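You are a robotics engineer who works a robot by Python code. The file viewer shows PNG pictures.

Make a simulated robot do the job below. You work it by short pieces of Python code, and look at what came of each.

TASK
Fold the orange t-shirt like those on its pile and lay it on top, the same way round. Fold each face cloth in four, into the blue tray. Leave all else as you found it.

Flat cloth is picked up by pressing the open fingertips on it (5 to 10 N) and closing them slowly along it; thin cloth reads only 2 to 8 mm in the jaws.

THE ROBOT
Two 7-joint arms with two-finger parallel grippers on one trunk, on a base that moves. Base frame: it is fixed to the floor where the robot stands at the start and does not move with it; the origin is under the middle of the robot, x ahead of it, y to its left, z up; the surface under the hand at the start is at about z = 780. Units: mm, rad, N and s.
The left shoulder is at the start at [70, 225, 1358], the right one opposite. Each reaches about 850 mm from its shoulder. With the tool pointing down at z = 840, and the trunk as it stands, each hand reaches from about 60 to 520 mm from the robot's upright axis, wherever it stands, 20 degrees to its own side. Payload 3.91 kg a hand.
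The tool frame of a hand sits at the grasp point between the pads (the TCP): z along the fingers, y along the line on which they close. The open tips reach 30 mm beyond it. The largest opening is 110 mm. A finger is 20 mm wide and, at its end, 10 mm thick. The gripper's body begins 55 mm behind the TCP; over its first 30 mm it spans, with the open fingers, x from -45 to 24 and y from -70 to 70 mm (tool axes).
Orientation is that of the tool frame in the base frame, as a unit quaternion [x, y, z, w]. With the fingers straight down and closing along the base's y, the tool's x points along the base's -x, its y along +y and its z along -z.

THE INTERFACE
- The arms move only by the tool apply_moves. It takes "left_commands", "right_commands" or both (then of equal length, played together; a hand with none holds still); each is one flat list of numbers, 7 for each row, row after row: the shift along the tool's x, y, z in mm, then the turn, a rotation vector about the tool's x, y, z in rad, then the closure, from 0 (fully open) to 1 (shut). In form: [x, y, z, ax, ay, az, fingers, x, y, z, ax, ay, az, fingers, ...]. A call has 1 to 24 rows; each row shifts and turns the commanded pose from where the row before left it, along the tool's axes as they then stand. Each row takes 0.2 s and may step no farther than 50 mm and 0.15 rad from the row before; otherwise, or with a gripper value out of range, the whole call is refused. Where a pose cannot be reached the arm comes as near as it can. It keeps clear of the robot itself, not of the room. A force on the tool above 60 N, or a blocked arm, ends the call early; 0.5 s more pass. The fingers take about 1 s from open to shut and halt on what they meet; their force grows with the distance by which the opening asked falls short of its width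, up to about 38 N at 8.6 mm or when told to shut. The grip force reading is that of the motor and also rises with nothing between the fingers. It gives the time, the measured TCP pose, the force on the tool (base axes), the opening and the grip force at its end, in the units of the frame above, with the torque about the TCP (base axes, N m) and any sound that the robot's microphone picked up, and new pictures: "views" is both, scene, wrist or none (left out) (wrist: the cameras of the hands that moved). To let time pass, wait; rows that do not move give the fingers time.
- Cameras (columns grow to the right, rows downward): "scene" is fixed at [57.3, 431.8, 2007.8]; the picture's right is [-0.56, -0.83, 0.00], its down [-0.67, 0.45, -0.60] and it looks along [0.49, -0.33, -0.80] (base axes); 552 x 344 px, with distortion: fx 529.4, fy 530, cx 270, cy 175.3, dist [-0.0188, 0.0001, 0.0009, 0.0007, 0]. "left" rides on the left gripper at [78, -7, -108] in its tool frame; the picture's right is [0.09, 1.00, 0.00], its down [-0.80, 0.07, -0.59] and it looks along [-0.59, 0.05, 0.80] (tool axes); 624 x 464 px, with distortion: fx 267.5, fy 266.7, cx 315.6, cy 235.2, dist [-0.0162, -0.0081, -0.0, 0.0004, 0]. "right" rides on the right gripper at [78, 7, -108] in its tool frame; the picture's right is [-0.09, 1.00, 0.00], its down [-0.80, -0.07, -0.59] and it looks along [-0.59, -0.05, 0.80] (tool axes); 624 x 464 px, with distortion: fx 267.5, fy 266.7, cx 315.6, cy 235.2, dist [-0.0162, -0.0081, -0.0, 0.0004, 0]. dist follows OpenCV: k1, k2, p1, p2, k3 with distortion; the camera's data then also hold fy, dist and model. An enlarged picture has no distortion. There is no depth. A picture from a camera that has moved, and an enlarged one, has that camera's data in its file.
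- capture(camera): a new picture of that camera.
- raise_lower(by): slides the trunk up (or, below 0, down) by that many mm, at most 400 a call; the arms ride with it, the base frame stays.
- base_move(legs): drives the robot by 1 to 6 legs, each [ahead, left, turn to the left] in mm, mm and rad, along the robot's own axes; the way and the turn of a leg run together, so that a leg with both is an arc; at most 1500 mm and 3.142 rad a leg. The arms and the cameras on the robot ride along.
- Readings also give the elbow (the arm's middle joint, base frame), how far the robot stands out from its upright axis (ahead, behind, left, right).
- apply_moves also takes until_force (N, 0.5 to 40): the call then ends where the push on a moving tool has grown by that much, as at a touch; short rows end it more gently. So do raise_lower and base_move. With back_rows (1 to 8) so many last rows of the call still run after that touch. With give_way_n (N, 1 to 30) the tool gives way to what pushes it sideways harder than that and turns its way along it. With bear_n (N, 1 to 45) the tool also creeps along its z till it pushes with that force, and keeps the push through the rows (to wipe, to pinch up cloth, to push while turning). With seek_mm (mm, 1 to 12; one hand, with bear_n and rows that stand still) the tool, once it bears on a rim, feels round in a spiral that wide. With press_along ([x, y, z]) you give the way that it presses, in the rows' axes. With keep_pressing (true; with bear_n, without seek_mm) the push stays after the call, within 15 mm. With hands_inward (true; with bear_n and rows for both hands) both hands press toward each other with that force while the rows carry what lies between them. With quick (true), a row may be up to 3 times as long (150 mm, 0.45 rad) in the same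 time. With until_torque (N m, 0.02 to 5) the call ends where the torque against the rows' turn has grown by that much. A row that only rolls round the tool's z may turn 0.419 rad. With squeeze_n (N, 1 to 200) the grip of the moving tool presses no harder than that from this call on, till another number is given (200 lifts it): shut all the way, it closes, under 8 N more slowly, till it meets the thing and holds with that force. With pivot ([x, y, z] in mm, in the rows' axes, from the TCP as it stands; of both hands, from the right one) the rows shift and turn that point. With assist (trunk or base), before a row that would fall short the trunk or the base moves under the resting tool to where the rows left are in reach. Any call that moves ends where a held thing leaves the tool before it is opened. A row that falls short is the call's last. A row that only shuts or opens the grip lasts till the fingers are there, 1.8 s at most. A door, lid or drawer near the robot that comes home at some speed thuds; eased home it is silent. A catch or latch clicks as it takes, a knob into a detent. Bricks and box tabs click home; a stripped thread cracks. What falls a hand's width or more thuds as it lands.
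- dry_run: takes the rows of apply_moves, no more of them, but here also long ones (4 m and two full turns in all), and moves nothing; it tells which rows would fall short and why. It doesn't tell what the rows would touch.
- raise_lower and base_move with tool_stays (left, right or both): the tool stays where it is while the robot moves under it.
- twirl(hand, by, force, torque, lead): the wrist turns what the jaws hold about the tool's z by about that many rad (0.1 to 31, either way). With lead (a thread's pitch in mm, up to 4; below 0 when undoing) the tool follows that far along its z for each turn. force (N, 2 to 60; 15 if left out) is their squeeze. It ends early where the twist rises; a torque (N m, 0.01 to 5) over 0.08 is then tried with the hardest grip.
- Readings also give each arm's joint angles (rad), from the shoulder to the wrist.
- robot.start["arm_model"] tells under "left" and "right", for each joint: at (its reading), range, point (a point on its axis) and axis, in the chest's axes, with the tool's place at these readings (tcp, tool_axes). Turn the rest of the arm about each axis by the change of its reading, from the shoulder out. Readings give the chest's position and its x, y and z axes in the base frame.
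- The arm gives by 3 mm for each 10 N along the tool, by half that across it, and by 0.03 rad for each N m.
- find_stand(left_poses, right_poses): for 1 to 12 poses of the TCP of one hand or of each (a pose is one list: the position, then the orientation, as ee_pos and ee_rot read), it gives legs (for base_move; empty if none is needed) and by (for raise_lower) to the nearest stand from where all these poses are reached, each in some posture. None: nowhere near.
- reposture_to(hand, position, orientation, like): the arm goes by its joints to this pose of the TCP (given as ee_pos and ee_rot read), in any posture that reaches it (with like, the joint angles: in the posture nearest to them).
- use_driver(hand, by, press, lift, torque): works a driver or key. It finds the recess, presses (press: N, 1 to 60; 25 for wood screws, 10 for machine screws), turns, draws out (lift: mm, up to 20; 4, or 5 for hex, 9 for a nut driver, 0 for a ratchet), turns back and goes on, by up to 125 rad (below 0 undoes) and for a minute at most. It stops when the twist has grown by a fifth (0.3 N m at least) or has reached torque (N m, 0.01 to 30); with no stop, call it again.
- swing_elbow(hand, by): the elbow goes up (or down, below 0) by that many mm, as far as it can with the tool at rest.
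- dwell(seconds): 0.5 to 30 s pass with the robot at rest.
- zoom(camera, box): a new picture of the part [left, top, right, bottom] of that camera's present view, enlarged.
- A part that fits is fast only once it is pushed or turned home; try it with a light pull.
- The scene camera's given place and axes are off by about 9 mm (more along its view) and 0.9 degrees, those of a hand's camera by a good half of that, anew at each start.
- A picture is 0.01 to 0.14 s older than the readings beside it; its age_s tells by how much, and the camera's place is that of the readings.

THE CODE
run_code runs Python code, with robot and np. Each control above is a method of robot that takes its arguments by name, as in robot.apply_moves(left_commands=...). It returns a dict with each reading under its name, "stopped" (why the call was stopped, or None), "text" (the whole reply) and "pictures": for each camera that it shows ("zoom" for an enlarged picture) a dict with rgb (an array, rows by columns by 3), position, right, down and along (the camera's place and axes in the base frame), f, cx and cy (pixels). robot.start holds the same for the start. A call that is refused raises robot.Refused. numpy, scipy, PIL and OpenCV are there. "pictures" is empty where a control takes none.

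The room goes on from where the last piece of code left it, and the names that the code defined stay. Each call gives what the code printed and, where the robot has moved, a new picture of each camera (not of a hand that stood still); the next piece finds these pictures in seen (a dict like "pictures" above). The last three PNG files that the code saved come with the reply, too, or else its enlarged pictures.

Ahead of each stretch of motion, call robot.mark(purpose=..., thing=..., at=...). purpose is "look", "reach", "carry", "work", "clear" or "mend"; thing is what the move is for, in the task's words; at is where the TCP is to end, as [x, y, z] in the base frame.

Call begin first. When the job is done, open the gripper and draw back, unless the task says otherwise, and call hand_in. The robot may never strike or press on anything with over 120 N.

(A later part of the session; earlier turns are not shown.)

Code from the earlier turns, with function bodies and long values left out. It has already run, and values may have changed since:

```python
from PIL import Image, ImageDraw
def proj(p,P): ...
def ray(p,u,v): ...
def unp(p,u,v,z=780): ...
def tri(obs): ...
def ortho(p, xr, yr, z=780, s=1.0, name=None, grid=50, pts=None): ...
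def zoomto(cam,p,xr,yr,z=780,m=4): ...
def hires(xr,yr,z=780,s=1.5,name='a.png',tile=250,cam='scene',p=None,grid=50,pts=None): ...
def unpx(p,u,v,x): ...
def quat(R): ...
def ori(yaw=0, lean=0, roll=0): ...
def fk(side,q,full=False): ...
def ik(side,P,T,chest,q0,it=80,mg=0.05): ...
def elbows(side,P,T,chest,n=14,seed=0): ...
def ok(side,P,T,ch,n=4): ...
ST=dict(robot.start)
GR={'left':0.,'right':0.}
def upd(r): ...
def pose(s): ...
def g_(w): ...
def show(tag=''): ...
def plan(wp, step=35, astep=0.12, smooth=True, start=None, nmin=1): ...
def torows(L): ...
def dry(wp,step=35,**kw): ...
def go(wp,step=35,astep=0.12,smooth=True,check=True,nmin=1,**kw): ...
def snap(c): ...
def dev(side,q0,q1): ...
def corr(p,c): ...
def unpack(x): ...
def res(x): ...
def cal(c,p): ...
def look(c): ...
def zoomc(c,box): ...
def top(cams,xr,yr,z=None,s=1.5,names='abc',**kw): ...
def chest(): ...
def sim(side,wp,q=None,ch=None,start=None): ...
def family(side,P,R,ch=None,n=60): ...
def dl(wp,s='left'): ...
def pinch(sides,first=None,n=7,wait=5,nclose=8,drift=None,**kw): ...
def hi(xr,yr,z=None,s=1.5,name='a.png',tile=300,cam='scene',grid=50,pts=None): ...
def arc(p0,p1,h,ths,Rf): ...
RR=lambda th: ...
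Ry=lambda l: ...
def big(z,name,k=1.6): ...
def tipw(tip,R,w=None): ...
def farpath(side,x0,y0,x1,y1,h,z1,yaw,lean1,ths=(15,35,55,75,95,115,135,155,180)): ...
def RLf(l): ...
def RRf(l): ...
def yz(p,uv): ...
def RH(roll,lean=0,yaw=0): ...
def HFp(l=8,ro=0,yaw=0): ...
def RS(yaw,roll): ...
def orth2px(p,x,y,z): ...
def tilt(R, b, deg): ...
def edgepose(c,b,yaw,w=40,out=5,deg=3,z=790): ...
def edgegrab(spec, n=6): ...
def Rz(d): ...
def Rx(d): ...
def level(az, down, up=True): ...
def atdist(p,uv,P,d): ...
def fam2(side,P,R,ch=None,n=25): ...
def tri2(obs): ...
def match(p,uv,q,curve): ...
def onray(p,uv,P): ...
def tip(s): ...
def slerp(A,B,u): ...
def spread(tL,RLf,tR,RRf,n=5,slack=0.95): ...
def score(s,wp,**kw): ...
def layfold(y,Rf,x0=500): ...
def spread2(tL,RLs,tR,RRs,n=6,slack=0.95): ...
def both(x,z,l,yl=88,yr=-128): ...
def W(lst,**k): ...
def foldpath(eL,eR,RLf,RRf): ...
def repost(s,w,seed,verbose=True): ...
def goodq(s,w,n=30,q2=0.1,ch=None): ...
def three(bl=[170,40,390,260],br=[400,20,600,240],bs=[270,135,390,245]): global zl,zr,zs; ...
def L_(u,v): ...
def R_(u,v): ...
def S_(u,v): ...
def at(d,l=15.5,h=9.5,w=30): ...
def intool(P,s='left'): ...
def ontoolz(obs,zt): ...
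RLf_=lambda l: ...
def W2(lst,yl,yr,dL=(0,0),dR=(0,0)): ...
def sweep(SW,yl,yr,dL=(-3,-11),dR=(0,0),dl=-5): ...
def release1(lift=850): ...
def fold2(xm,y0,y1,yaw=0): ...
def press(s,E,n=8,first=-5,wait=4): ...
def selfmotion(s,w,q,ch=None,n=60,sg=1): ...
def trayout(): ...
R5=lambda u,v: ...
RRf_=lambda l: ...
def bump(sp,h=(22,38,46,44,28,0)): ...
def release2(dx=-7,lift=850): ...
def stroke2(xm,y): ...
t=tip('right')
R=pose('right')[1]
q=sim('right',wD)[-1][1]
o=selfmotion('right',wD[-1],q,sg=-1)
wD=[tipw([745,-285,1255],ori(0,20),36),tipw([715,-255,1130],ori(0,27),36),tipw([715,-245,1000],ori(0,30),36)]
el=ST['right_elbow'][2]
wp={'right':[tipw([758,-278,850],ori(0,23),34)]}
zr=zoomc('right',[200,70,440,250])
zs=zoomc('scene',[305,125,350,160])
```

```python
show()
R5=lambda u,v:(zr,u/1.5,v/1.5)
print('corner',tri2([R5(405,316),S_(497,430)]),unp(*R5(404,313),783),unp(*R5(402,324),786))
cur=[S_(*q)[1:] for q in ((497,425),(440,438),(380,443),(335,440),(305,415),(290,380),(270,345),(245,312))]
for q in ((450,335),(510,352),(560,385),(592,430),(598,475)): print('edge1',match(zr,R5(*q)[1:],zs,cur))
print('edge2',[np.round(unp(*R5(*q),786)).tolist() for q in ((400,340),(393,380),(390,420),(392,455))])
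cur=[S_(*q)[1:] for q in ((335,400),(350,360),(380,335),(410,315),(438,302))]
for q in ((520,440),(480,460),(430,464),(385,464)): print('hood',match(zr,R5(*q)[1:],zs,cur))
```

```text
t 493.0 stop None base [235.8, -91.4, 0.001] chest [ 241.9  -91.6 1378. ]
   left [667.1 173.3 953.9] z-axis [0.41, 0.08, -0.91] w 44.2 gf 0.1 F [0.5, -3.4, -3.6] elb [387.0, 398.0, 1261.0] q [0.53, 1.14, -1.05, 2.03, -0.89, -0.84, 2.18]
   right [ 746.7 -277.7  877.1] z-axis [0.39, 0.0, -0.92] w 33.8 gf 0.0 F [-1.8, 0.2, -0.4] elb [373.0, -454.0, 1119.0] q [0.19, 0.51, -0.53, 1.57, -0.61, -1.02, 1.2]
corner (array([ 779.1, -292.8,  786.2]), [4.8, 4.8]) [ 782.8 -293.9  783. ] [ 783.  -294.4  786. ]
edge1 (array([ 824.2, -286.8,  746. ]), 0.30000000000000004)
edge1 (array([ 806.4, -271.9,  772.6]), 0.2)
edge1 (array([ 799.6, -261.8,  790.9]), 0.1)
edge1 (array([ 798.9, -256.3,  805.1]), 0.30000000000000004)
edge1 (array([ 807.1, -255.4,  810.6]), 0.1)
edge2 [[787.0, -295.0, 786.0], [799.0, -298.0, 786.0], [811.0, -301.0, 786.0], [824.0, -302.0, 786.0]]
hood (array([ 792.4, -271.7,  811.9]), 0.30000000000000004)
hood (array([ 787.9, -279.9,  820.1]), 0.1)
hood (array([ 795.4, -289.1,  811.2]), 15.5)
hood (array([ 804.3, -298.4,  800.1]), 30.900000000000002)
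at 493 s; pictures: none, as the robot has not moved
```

```python
cv=np.array([.342,.94,0]);fv=np.array([.94,-.342,0]);C=np.array([782,-293.5,0.])
Ry_=tilt(ori(-20,24),cv,1.5)
def yp(f,z,w=25,c=9.5): return tipw(C+fv*f+cv*c+[0,0,z],Ry_,w)
wp={'right':[yp(-14,815),yp(2,798),yp(11,794)]}
o=sim('right',wp['right']+[yp(12,786)]);q=o[-1][1];p,T,pts,axs=fk('right',q,True)
print(score('right',wp['right']),np.round(pts[4]+chest()),np.round(pts[5]+chest()),np.round(pts[6]+chest()),np.round(axs[4:],2))
robot.mark(purpose='reach',thing='yellow face cloth',at=[float(x) for x in yp(12,787)[0]])
r=go(wp,step=14,astep=.08);show()
zr=zoomc('right',[240,110,420,250]);big(zr,'a.png',1.5)
zs=zoomc('scene',[305,125,350,160]);big(zs,'b.png',1.6)
```

```text
err 0 marg 0.79(j2) q2min 0.38 elbY -453..-419 end [0.31, 0.38, -0.67, 1.25, -0.28, -1.0, 1.27] [ 658. -308. 1016.] [ 711. -263.  987.] [ 732. -269.  937.] [[-0.  -0.6 -0.8]
 [ 0.7 -0.6  0.4]
 [ 0.4 -0.1 -0.9]]
 t 494.8 stop None base [235.8, -91.4, 0.001] chest [ 241.9  -91.3 1378. ]
   left [666.9 173.5 953.9] z-axis [0.41, 0.08, -0.91] w 44.2 gf 0.1 F [0.4, -2.7, -2.7] elb [387.0, 398.0, 1261.0] q [0.52, 1.14, -1.05, 2.03, -0.89, -0.84, 2.18]
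   right [ 784.5 -284.6  821.3] z-axis [0.39, -0.12, -0.91] w 24.7 gf 0.1 F [-0.5, -0.2, 0.6] elb [406.0, -419.0, 1113.0] q [0.3, 0.39, -0.65, 1.26, -0.28, -1.0, 1.26]
at 495 s; pictures: scene, right, a.png, b.png
```

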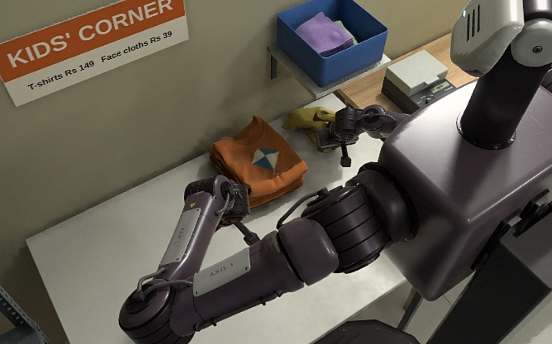

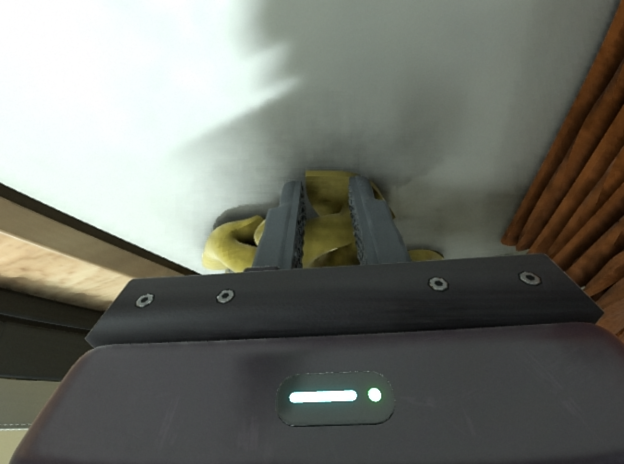

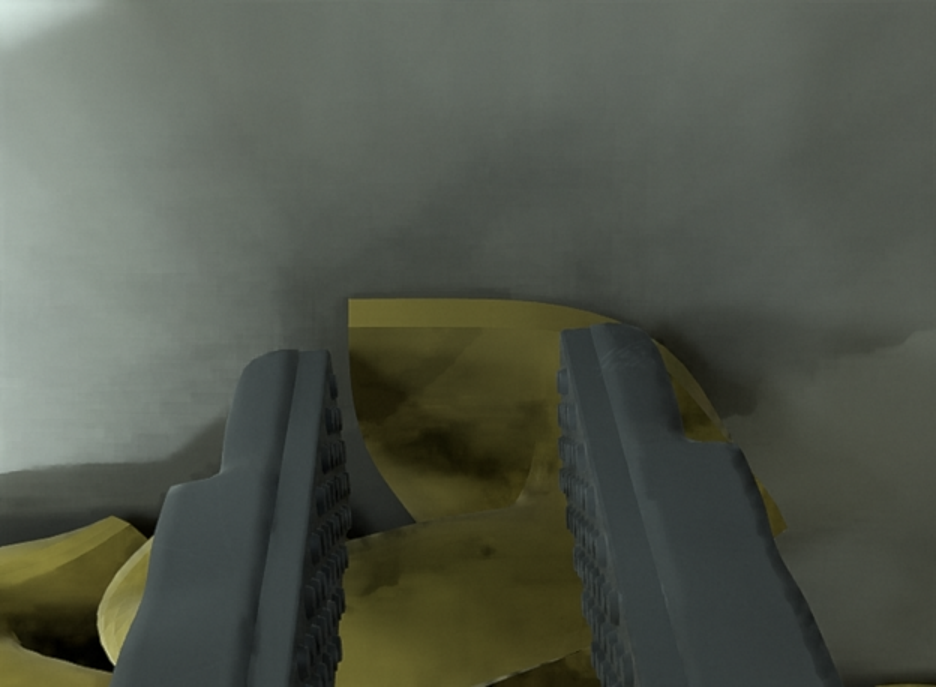

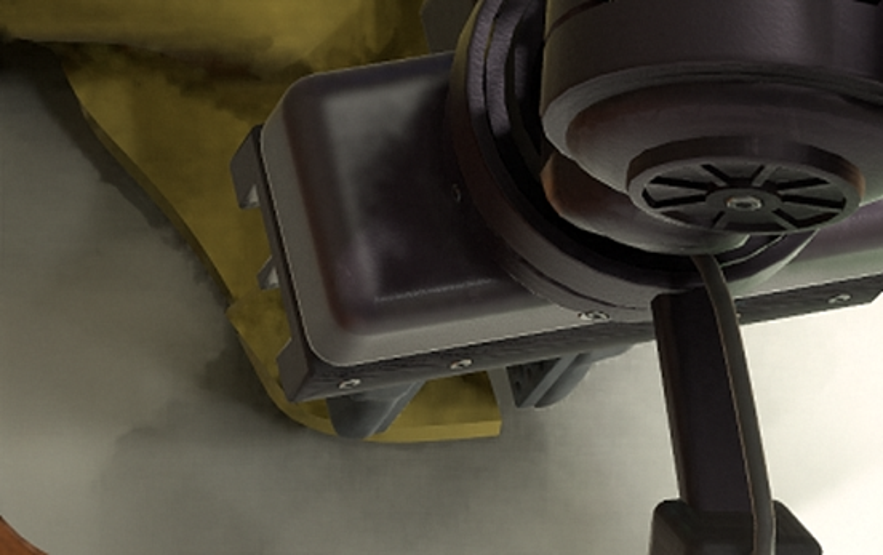

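```python
Cn=unp(*R5(349,327),786);print(Cn,unp(*R5(349,298),782),tri2([R5(349,327),S_(500,422)]))
e1=unp(*R5(560,330),787);e2=unp(*R5(365,450),786)
t=tip('right');R=pose('right')[1];near=t+R[:,0]*10
for n,P in (('corner',Cn),('e1',e1),('e2',e2),('tip',t),('near edge',near)): print(n,round((P-C)@fv,1),round((P-C)@cv,1),round(P[2],1))
```

```text
[ 783.8 -294.5  786. ] [ 783.4 -294.1  782. ] (array([ 774.6, -289.6,  794.5]), [6.6, 3.4])
corner 2.1 -0.3 786.0
e1 5.2 24.3 787.0
e2 25.6 -1.0 786.0
tip 11.5 10.0 793.9
near edge 2.3 10.1 789.8
at 495 s; pictures: none, as the robot has not moved
```

```python
go({'right':[yp(21,794,c=8.5)]},step=8)
g0=GR['right'];R=pose('right')[1];d=R.T@np.array([0,0,-5.])
r=upd(robot.apply_moves(right_commands=[float(x) for x in list(d)+[0,0,0,g0]+[0,0,0,0,0,0,g0]*4],bear_n=7,keep_pressing=True));show()
zr=zoomc('right',[240,110,420,250]);big(zr,'a.png',1.5)
zs=zoomc('scene',[305,125,350,160]);big(zs,'b.png',1.6)
```

```text
t 496.7 stop None base [235.7, -91.4, -0.001] chest [ 240.5  -91.1 1378.1]
   left [666.3 173.7 954. ] z-axis [0.42, 0.08, -0.91] w 44.2 gf 0.0 F [0.1, -2.9, -2.5] elb [387.0, 398.0, 1261.0] q [0.53, 1.14, -1.05, 2.02, -0.89, -0.84, 2.18]
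   right [ 794.8 -289.9  814. ] z-axis [0.39, -0.11, -0.91] w 24.7 gf 0.1 F [-1.0, -0.1, 6.8] elb [415.0, -414.0, 1115.0] q [0.33, 0.37, -0.65, 1.19, -0.27, -0.96, 1.24]
at 497 s; pictures: scene, right, a.png, b.png
```

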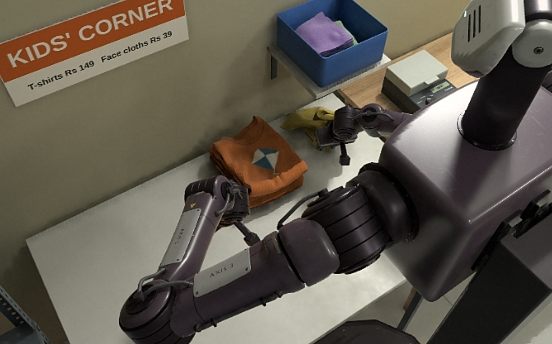

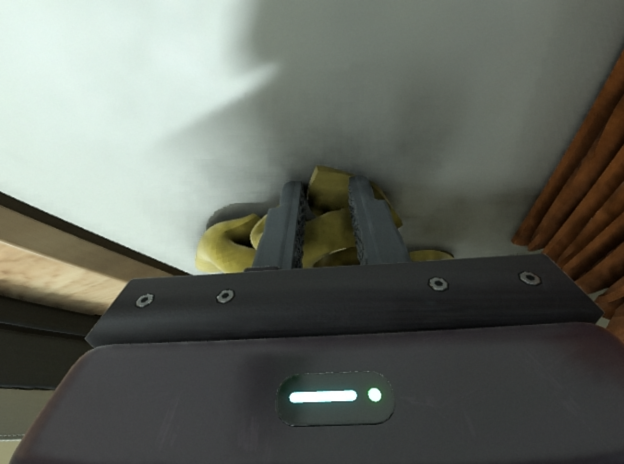

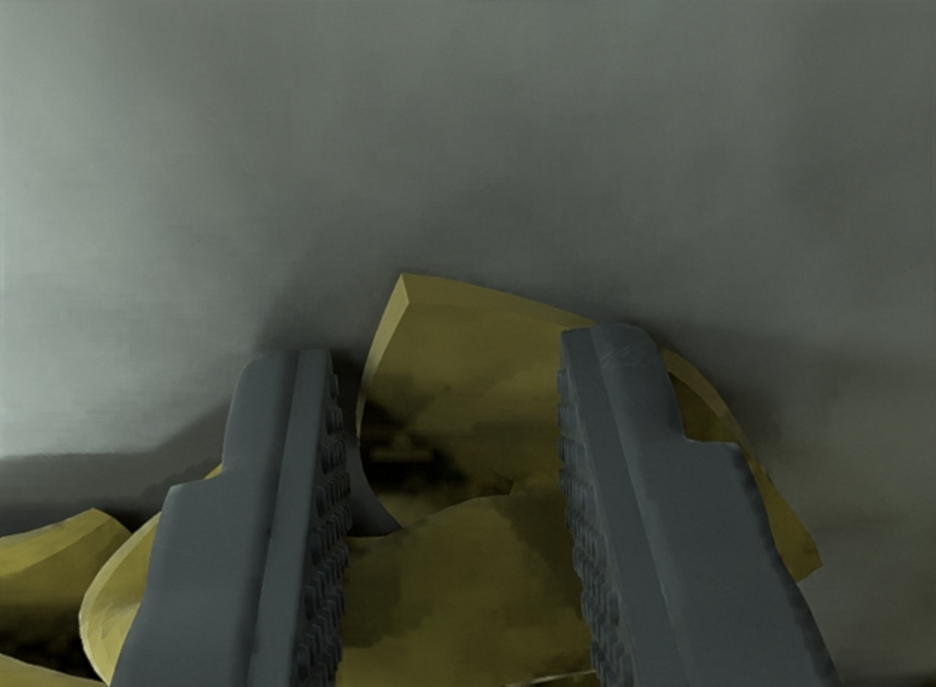

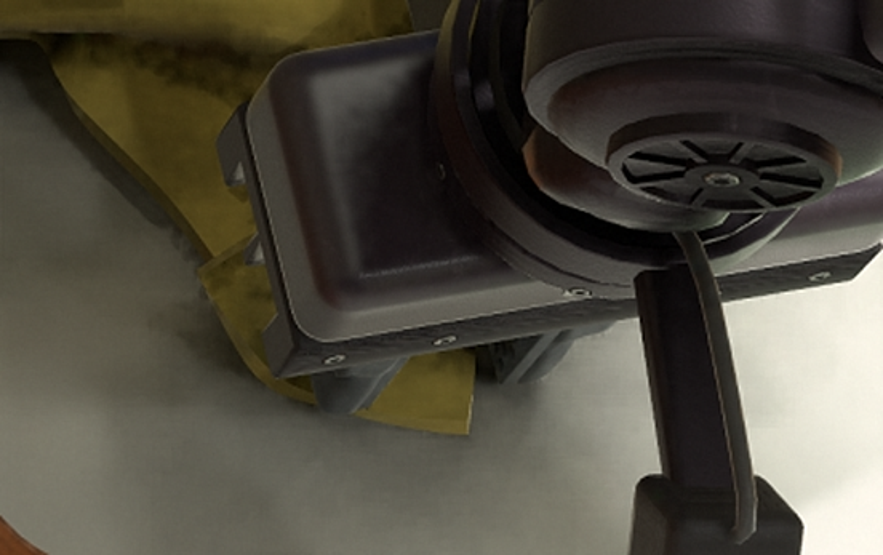

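```python
r=pinch(['right'],drift={'right':cv*11},wait=0,nclose=5,n=6);show()
zr=zoomc('right',[250,120,410,240]);big(zr,'a.png',1.5)
zs=zoomc('scene',[305,125,350,160]);big(zs,'b.png',1.6)
```

```text
t 498.5 stop None base [235.8, -91.4, -0.001] chest [ 240.7  -91.3 1378. ]
   left [666.5 173.5 954. ] z-axis [0.42, 0.08, -0.91] w 44.2 gf 0.2 F [0.3, -3.1, -2.5] elb [387.0, 398.0, 1261.0] q [0.53, 1.14, -1.05, 2.02, -0.89, -0.84, 2.18]
   right [ 799.3 -280.1  814.5] z-axis [0.4, -0.12, -0.91] w 4.4 gf 9.1 F [-0.4, -1.1, 6.7] elb [420.0, -407.0, 1115.0] q [0.35, 0.35, -0.67, 1.17, -0.24, -0.96, 1.24]
at 499 s; pictures: scene, right, a.png, b.png
```

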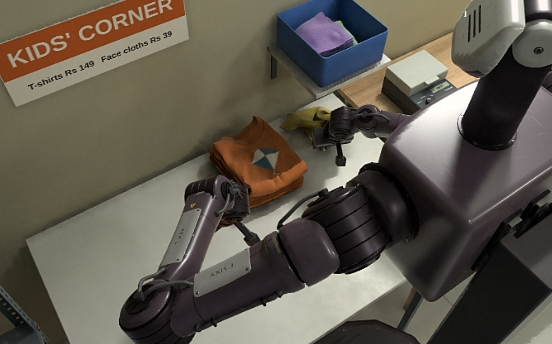

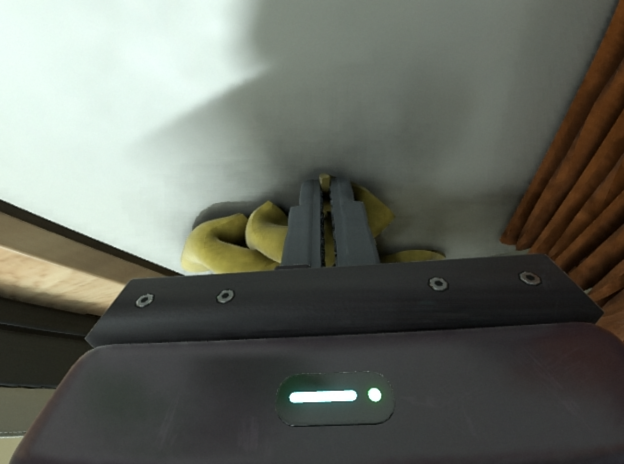

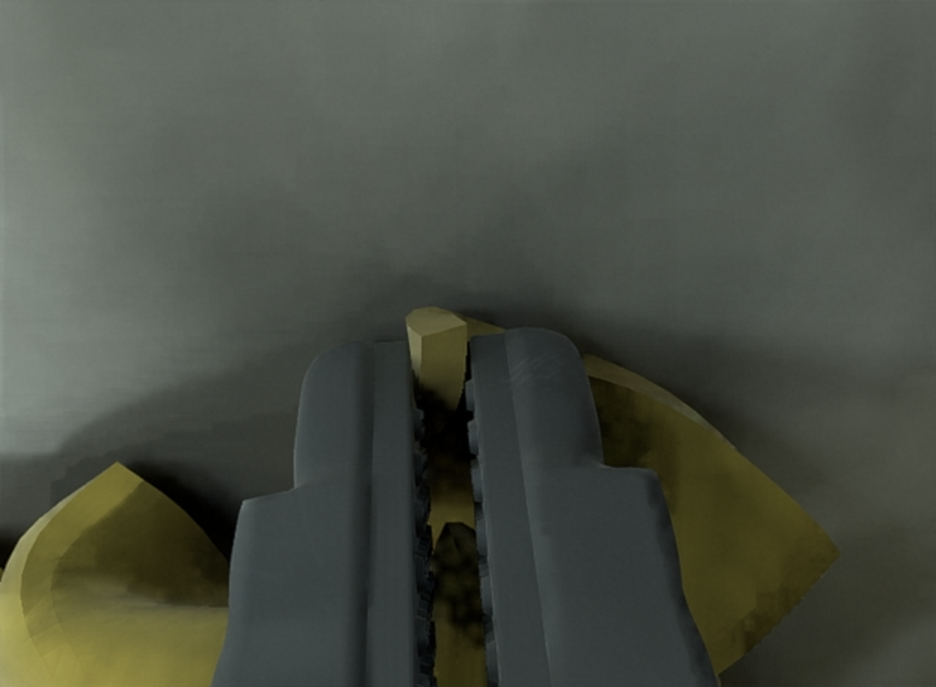

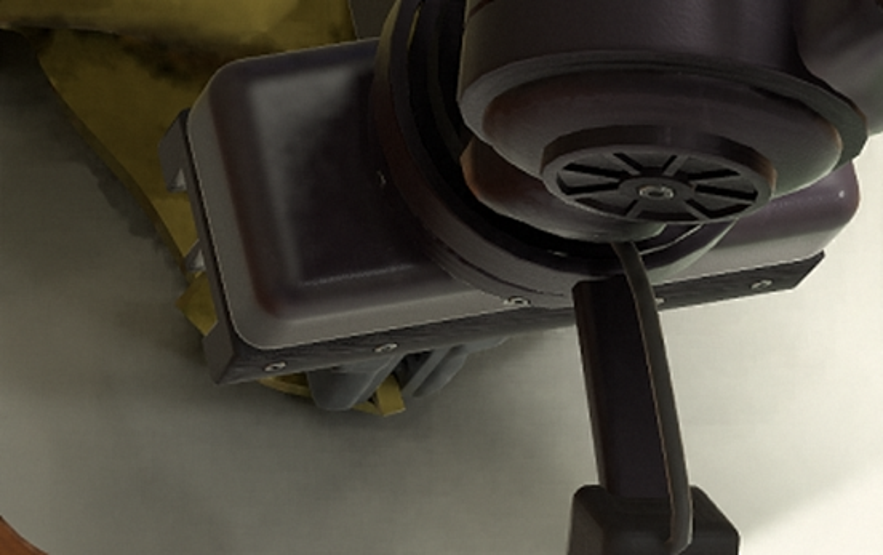

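```python
robot.mark(purpose='work',thing='yellow face cloth',at=[570,-135,1165])
wp={'right':[tipw([795,-282,802],Ry_),tipw([750,-275,840],ori(-14,20)),tipw([705,-265,900],ori(-8,16))]}
print(score('right',wp['right']))
r=go(wp,step=22);show()
zr=zoomc('right',[200,60,440,240]);big(zr,'a.png',1.5)
zs=zoomc('scene',[285,105,385,185]);big(zs,'b.png',1.6)
```

```text
err 0 marg 0.57(j6) q2min 0.20 elbY -425..-373 end [-0.0, 0.2, -0.16, 1.78, -0.86, -1.44, 1.2]
 t 500.7 stop None base [235.7, -91.4, -0.001] chest [ 241.2  -91.5 1378. ]
   left [667.  173.4 953.8] z-axis [0.41, 0.08, -0.91] w 44.2 gf 0.1 F [-0.1, -3.1, -3.3] elb [387.0, 398.0, 1261.0] q [0.53, 1.14, -1.05, 2.02, -0.89, -0.84, 2.18]
   right [ 696.2 -263.5  927. ] z-axis [0.27, -0.04, -0.96] w 3.9 gf 7.9 F [0.1, -0.4, 0.3] elb [322.0, -372.0, 1083.0] q [-0.01, 0.19, -0.16, 1.79, -0.83, -1.44, 1.17]
at 501 s; pictures: scene, right, a.png, b.png
```

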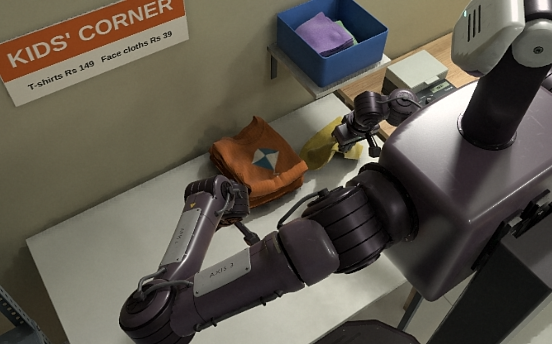

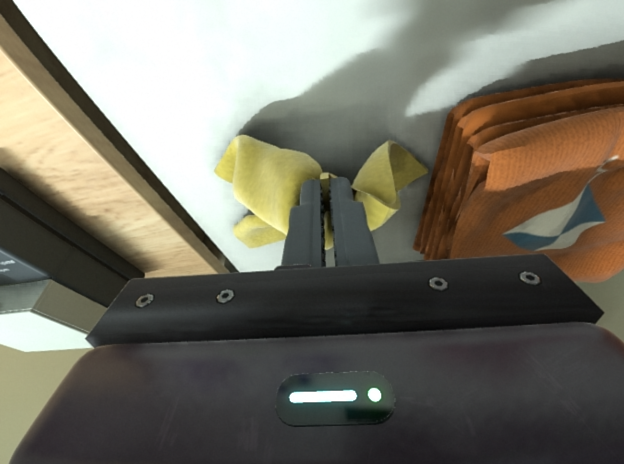

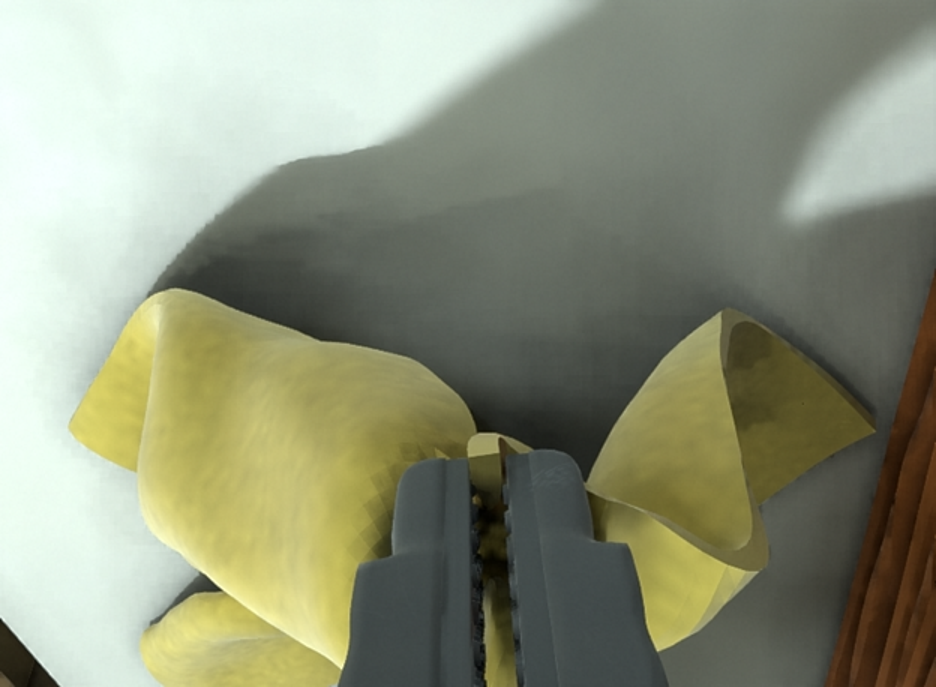

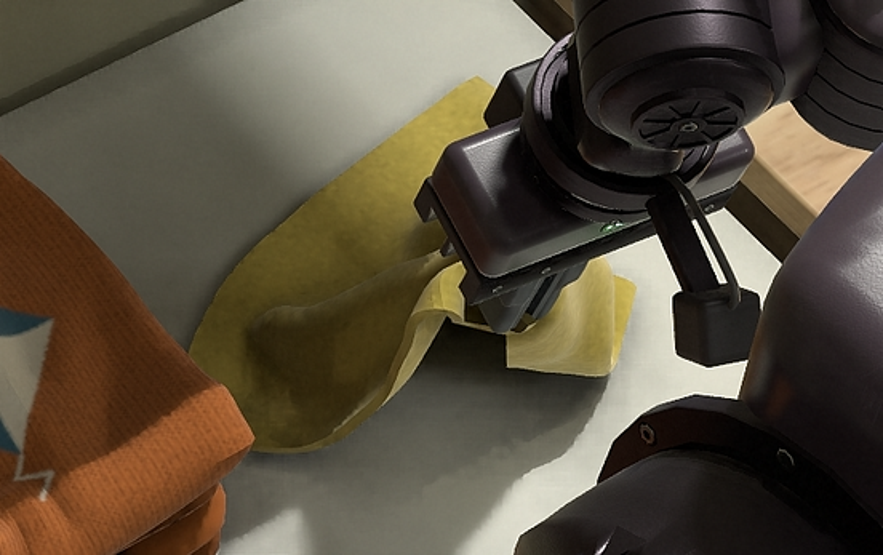

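```python
r=upd(robot.base_move(legs=[[-137,0,0]]))
H=[tipw([560,-250,970],ori(-2,22)),tipw([565,-205,1060],ori(2,34))]
print(score('right',H))
r=go({'right':H},step=28);show()
```

```text
err 0 marg 0.30(j4) q2min 0.06 elbY -372..-334 end [-0.02, 0.09, -0.21, 2.21, -0.95, -1.6, 1.14]
 t 505.4 stop None base [98.1, -93.7, -0.003] chest [ 102.3  -90.7 1377.6]
   left [528.7 173.2 953.9] z-axis [0.41, 0.08, -0.91] w 44.2 gf 0.1 F [-0.7, -1.7, -2.4] elb [250.0, 397.0, 1260.0] q [0.53, 1.14, -1.04, 2.02, -0.89, -0.84, 2.18]
   right [ 548.5 -206.3 1084.1] z-axis [0.56, 0.02, -0.83] w 3.9 gf 6.8 F [-1.4, 0.6, 1.5] elb [177.0, -340.0, 1078.0] q [-0.04, 0.09, -0.2, 2.22, -0.95, -1.6, 1.13]
at 505 s; pictures: scene, right, left
```

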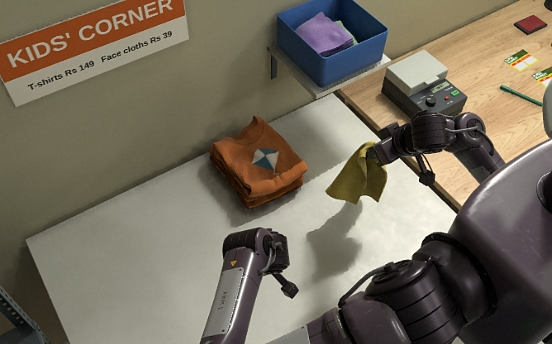

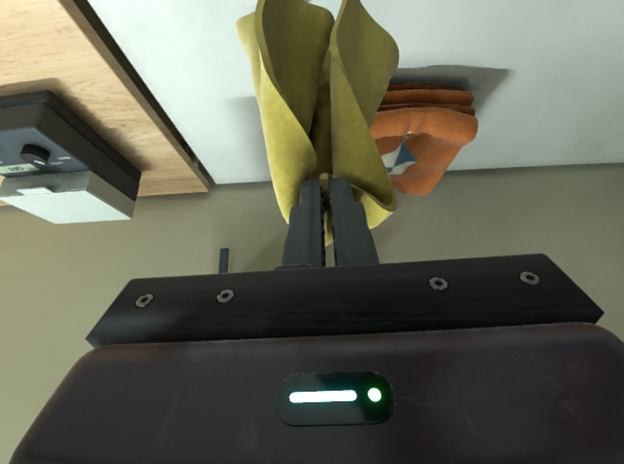

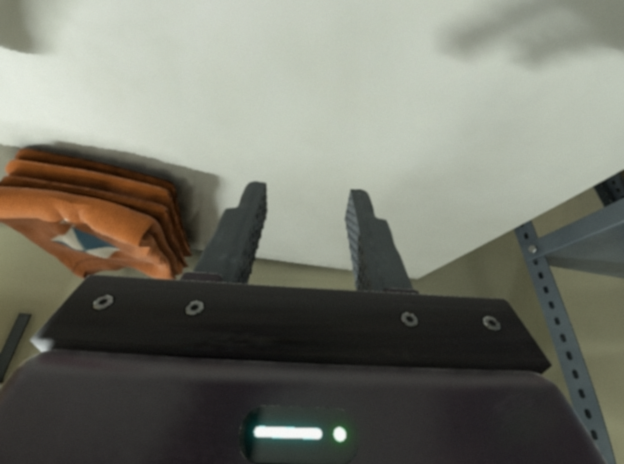

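```python
zr=zoomc('right',[170,0,470,230]);big(zr,'a.png',1.4)
zs=zoomc('scene',[300,120,430,240]);big(zs,'b.png',1.6)
zl=zoomc('scene',[345,145,393,185]);big(zl,'c.png',1.6)
```

```text
at 507 s; pictures: a.png, b.png, c.png
```

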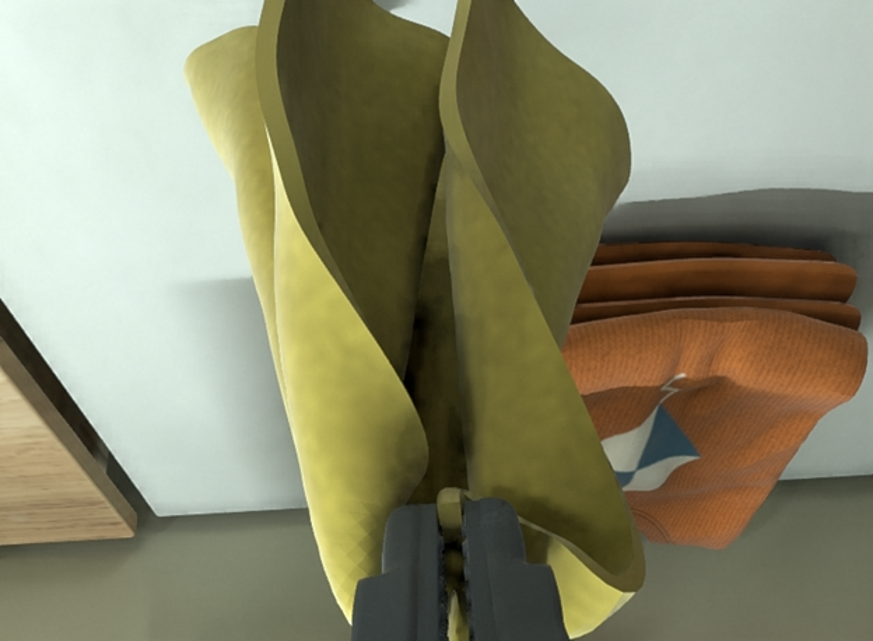

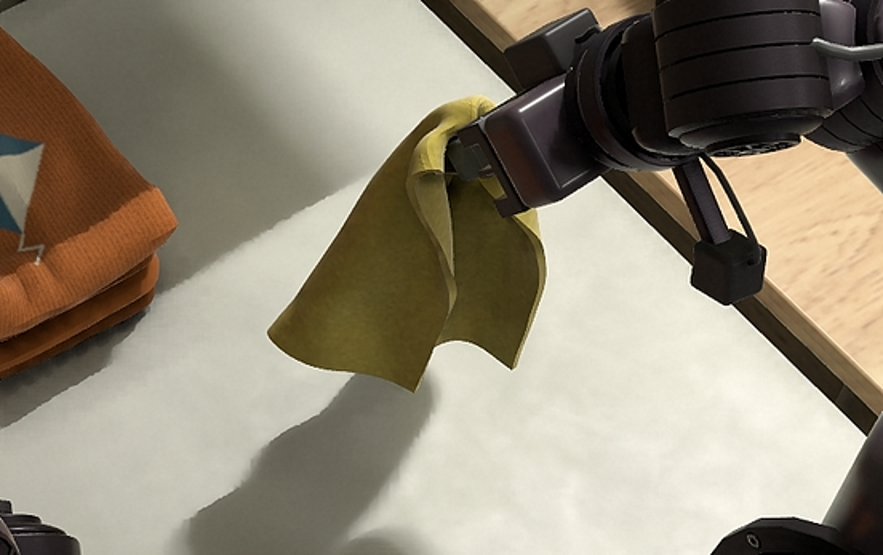

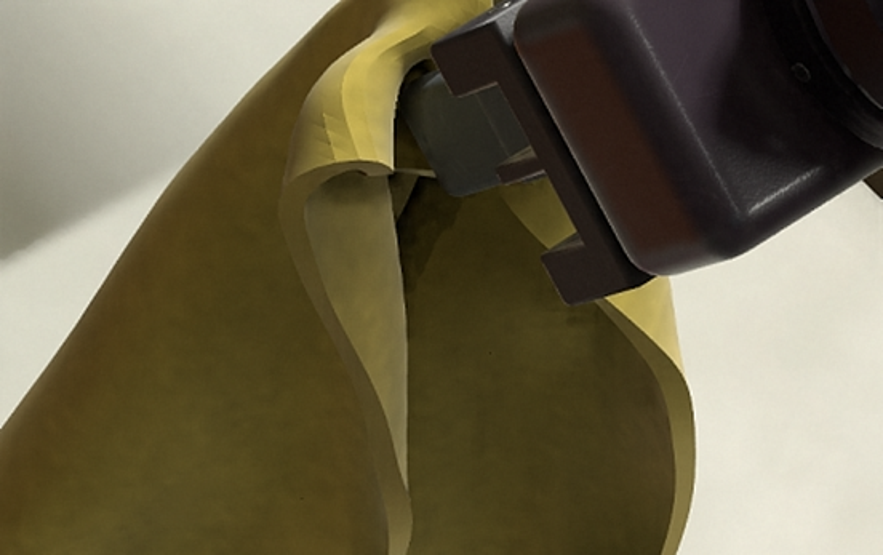

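```python
RL=level(-50,15,False)
wp={'right':[tipw([572,-185,1075],Ry(34)@ori(-25)),tipw([580,-165,1088],Ry(34)@ori(-52)),tipw([585,-150,1095],Ry(33)@ori(-78))],
    'left':[tipw([520,130,918],slerp(pose('left')[1],RL,.33),42),tipw([500,70,912],slerp(pose('left')[1],RL,.67),40),tipw([480,0,910],RL,38)]}
for s in wp: print(score(s,wp[s]))
robot.mark(purpose='reach',thing='yellow face cloth',at=[float(x) for x in wp['left'][-1][0]])
r=go(wp,step=30,astep=.11);show()
```

```text
err 0 marg 0.26(j6) q2min 0.09 elbY -349..-340 end [0.19, 0.14, -0.51, 2.14, -0.42, -1.75, 2.3]
err 0 marg 0.40(j4) q2min 1.03 elbY 379..414 end [0.25, 1.03, -1.49, 1.76, 0.52, 0.28, 0.7]
 t 511.1 stop None base [98.1, -93.7, -0.003] chest [ 102.2  -90.8 1378.2]
   left [461.9  20.3 917.6] z-axis [0.63, -0.73, -0.26] w 38.2 gf 0.0 F [-2.2, -0.7, -2.9] elb [213.0, 379.0, 1212.0] q [0.25, 1.03, -1.5, 1.77, 0.53, 0.26, 0.69]
   right [ 568.4 -149.7 1120.1] z-axis [0.54, -0.0, -0.84] w 3.6 gf 6.1 F [0.4, 0.3, 0.1] elb [240.0, -351.0, 1089.0] q [0.19, 0.15, -0.52, 2.14, -0.41, -1.75, 2.3]
at 511 s; pictures: scene, right, left
```

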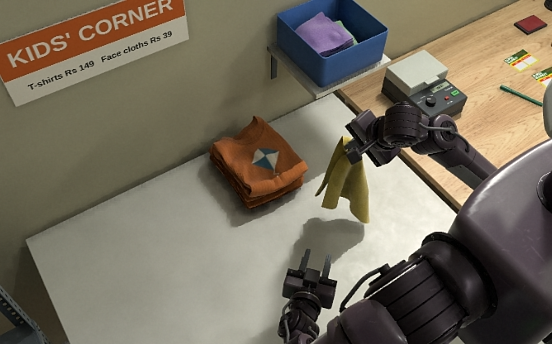

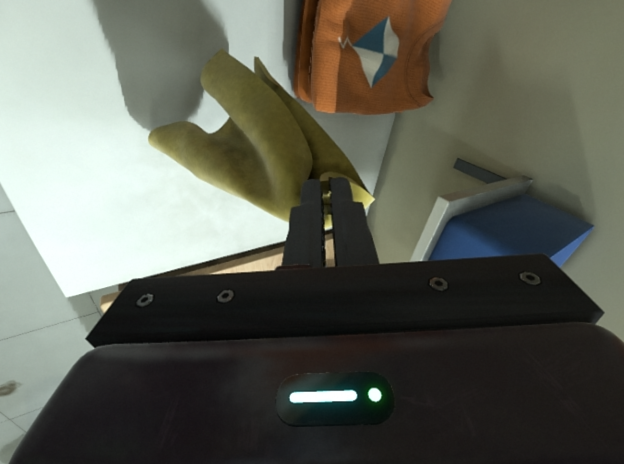

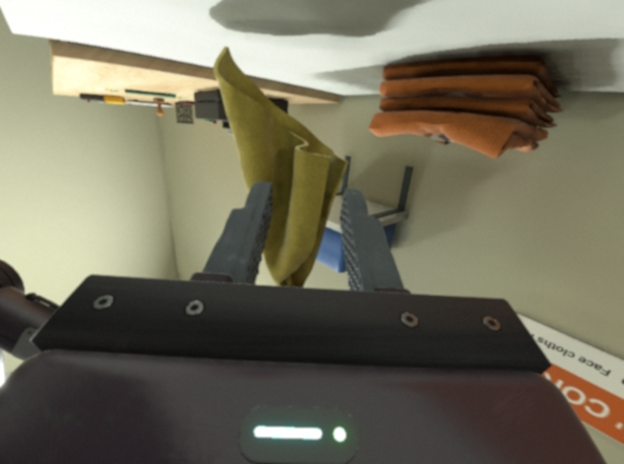

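```python
three(bl=[170,40,430,260],br=[90,10,370,220],bs=[280,135,400,245])
```

```text
at 513 s; pictures: c.png, a.png, b.png
```

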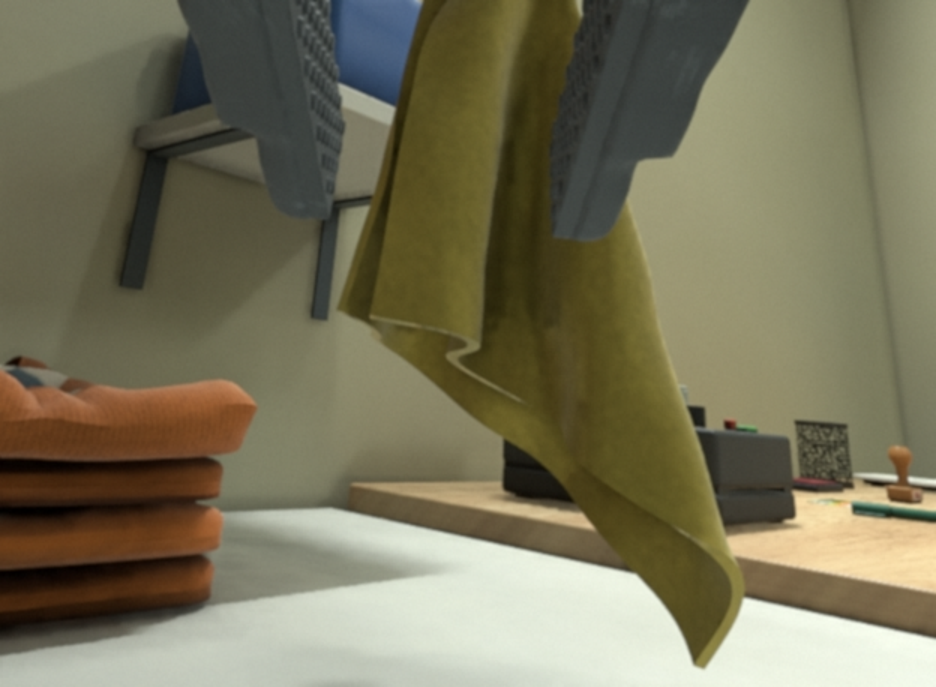

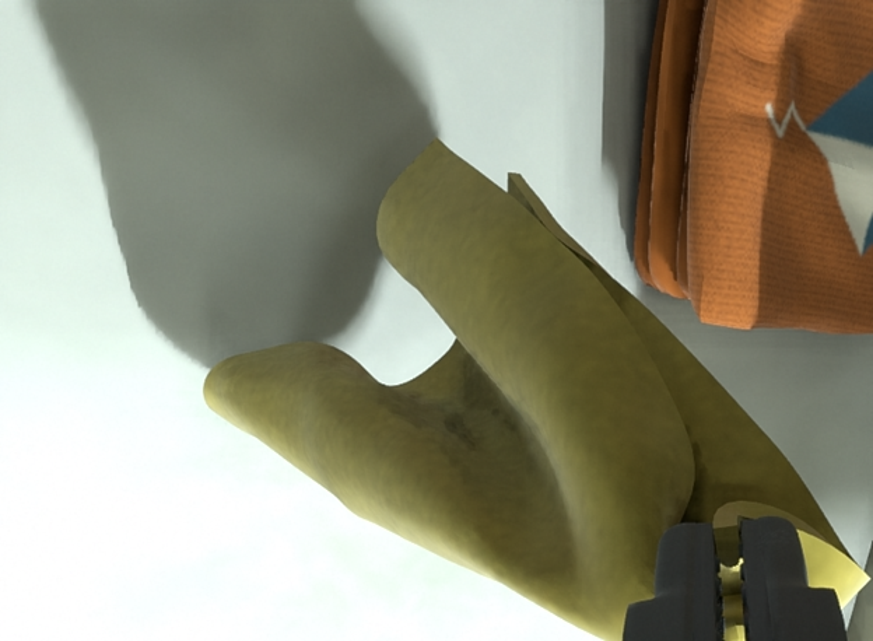

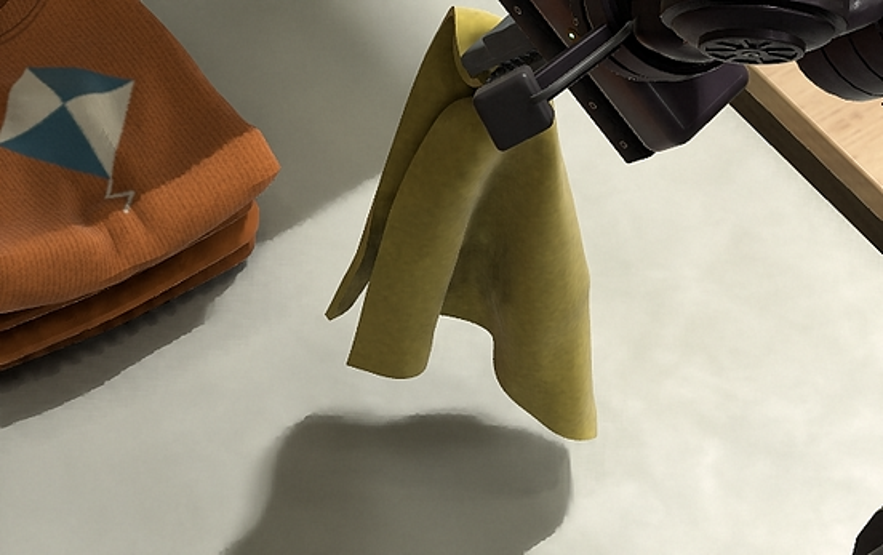

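```python
A,e=tri2([L_(342,310),R_(514,175),S_(330,318)]);print('A',A,e)
B,e=tri2([L_(373,318),R_(438,140),S_(348,363)]);print('B',B,e)
cur=[S_(*q)[1:] for q in ((348,363),(375,373),(405,378),(425,372),(432,345))]
for q in ((410,322),(445,331),(478,345)): print('lowB',match(zl,L_(*q)[1:],zs,cur))
cur=[S_(*q)[1:] for q in ((332,319),(350,310),(365,285),(380,260))]
for q in ((360,320),(375,330)): print('lowA',match(zl,L_(*q)[1:],zs,cur))
print('D',[np.round(unp(*L_(702,666),z)).tolist() for z in (800,810,820)], tri2([L_(742,590),S_(596,437),R_(205,392)]))
```

```text
A [ 614.8 -102.   899.7] [1.5, 7.5, 5.4]
B [590.4 -94.7 895.7] [1.8, 8.2, 5.8]
lowB (array([ 579.9, -100.9,  895. ]), 0.0)
lowB (array([ 571.1, -109.3,  893. ]), 0.1)
lowB (array([ 565.2, -119.9,  889.6]), 0.4)
lowA (array([ 611.2, -107.4,  896.5]), 0.2)
lowA (array([ 611.9, -116.2,  893.9]), 0.1)
D [[517.0, -180.0, 800.0], [498.0, -139.0, 810.0], [479.0, -97.0, 820.0]] (array([ 511.8, -200.8,  821.6]), [3.9, 10.9, 15.2])
at 513 s; pictures: none, as the robot has not moved
```

```python
az=-68;RL=level(az,15,False);fw=RL[:,2];lf=np.array([-np.sin(np.radians(az)),np.cos(np.radians(az)),0]);up=-RL[:,0]
A=np.array([572,-98,898.])
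wp={'right':[tipw([584,-150,1095],Ry(34)@ori(-59)),tipw([583,-150,1095],Ry(36)@ori(-40))],
    'left':[tipw([515,-22,915],level(-59,15,False),36),at(-48,l=3,h=14,w=32)]}
for s in wp: print(score(s,wp[s]))
r=go(wp,step=14,astep=.07);show()
```

```text
err 0 marg 0.26(j6) q2min 0.13 elbY -352..-348 end [0.18, 0.15, -0.49, 2.15, -0.65, -1.72, 1.84]
err 0 marg 0.75(j4) q2min 0.86 elbY 346..377 end [0.59, 0.86, -1.49, 1.53, 0.1, 0.46, 0.75]
 t 517.4 stop None base [98.1, -93.7, -0.003] chest [ 102.5  -90.8 1377.6]
   left [547.9 -31.  931.6] z-axis [0.36, -0.9, -0.25] w 32.2 gf 0.1 F [-0.1, -1.1, -2.8] elb [285.0, 348.0, 1203.0] q [0.57, 0.87, -1.48, 1.54, 0.09, 0.46, 0.74]
   right [ 564.9 -150.3 1119.4] z-axis [0.59, 0.0, -0.81] w 3.4 gf 5.4 F [1.4, -0.9, 0.2] elb [234.0, -350.0, 1086.0] q [0.16, 0.14, -0.47, 2.17, -0.68, -1.72, 1.85]
at 517 s; pictures: scene, right, left
```

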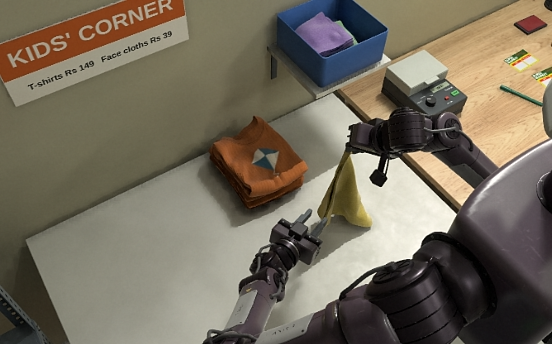

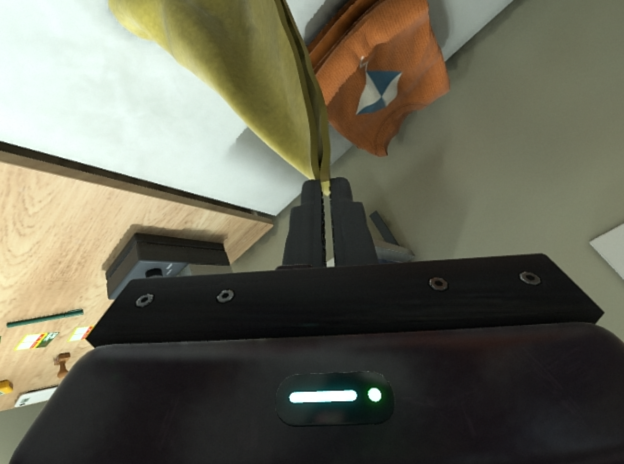

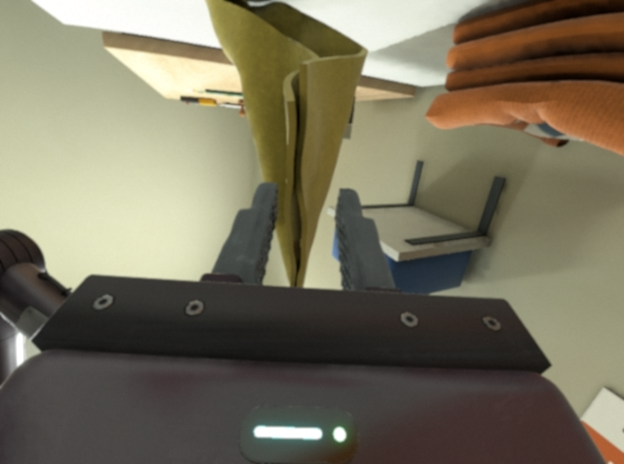

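```python
three(bl=[210,90,410,250],br=[160,0,400,180],bs=[300,175,372,235])
```

```text
at 519 s; pictures: c.png, a.png, b.png
```

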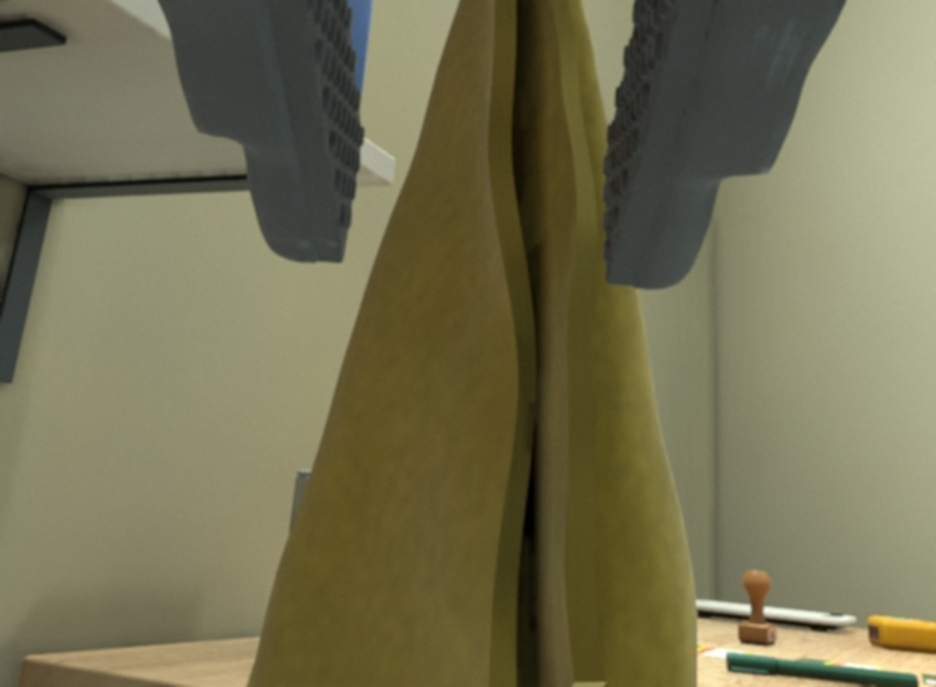

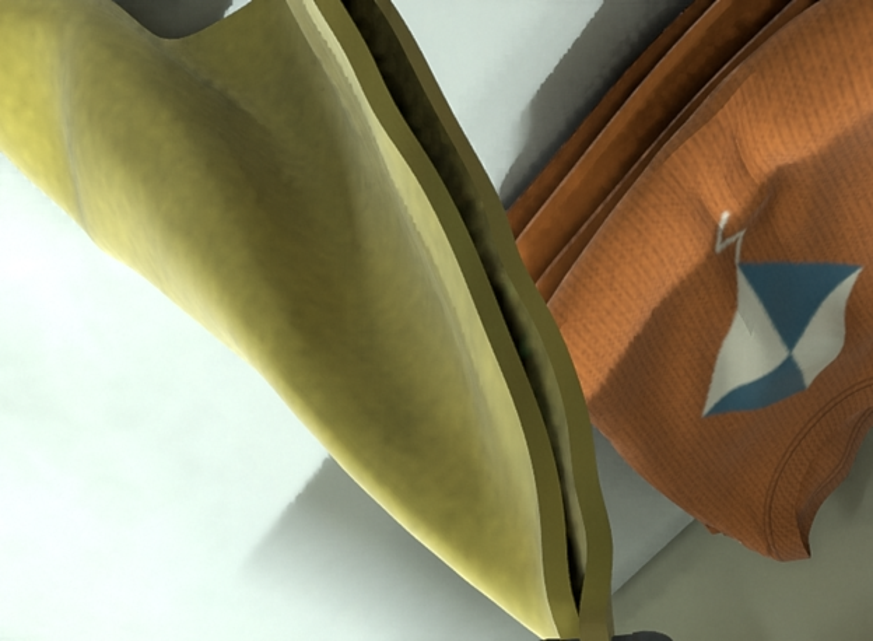

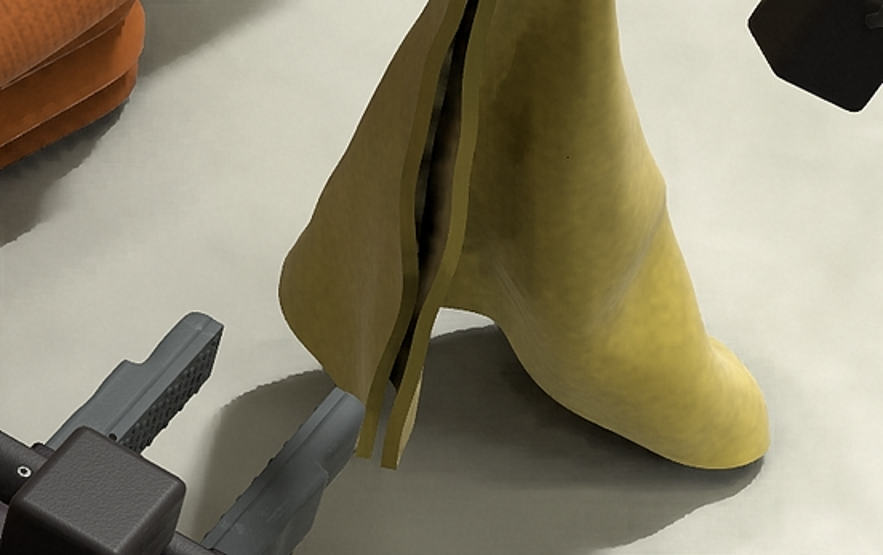

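```python
zh=zoomc('right',[285,150,365,210]);big(zh,'a.png',1.4)
zl=zoomc('left',[200,0,400,150]);Image.fromarray(zl['rgb'][::-1,::-1]).resize((936,int(zl['rgb'].shape[0]*1.5))).save('c.png')
z4=zoomc('scene',[332,138,368,166]);big(z4,'b.png',1.6)
```

```text
at 523 s; pictures: a.png, c.png, b.png
```

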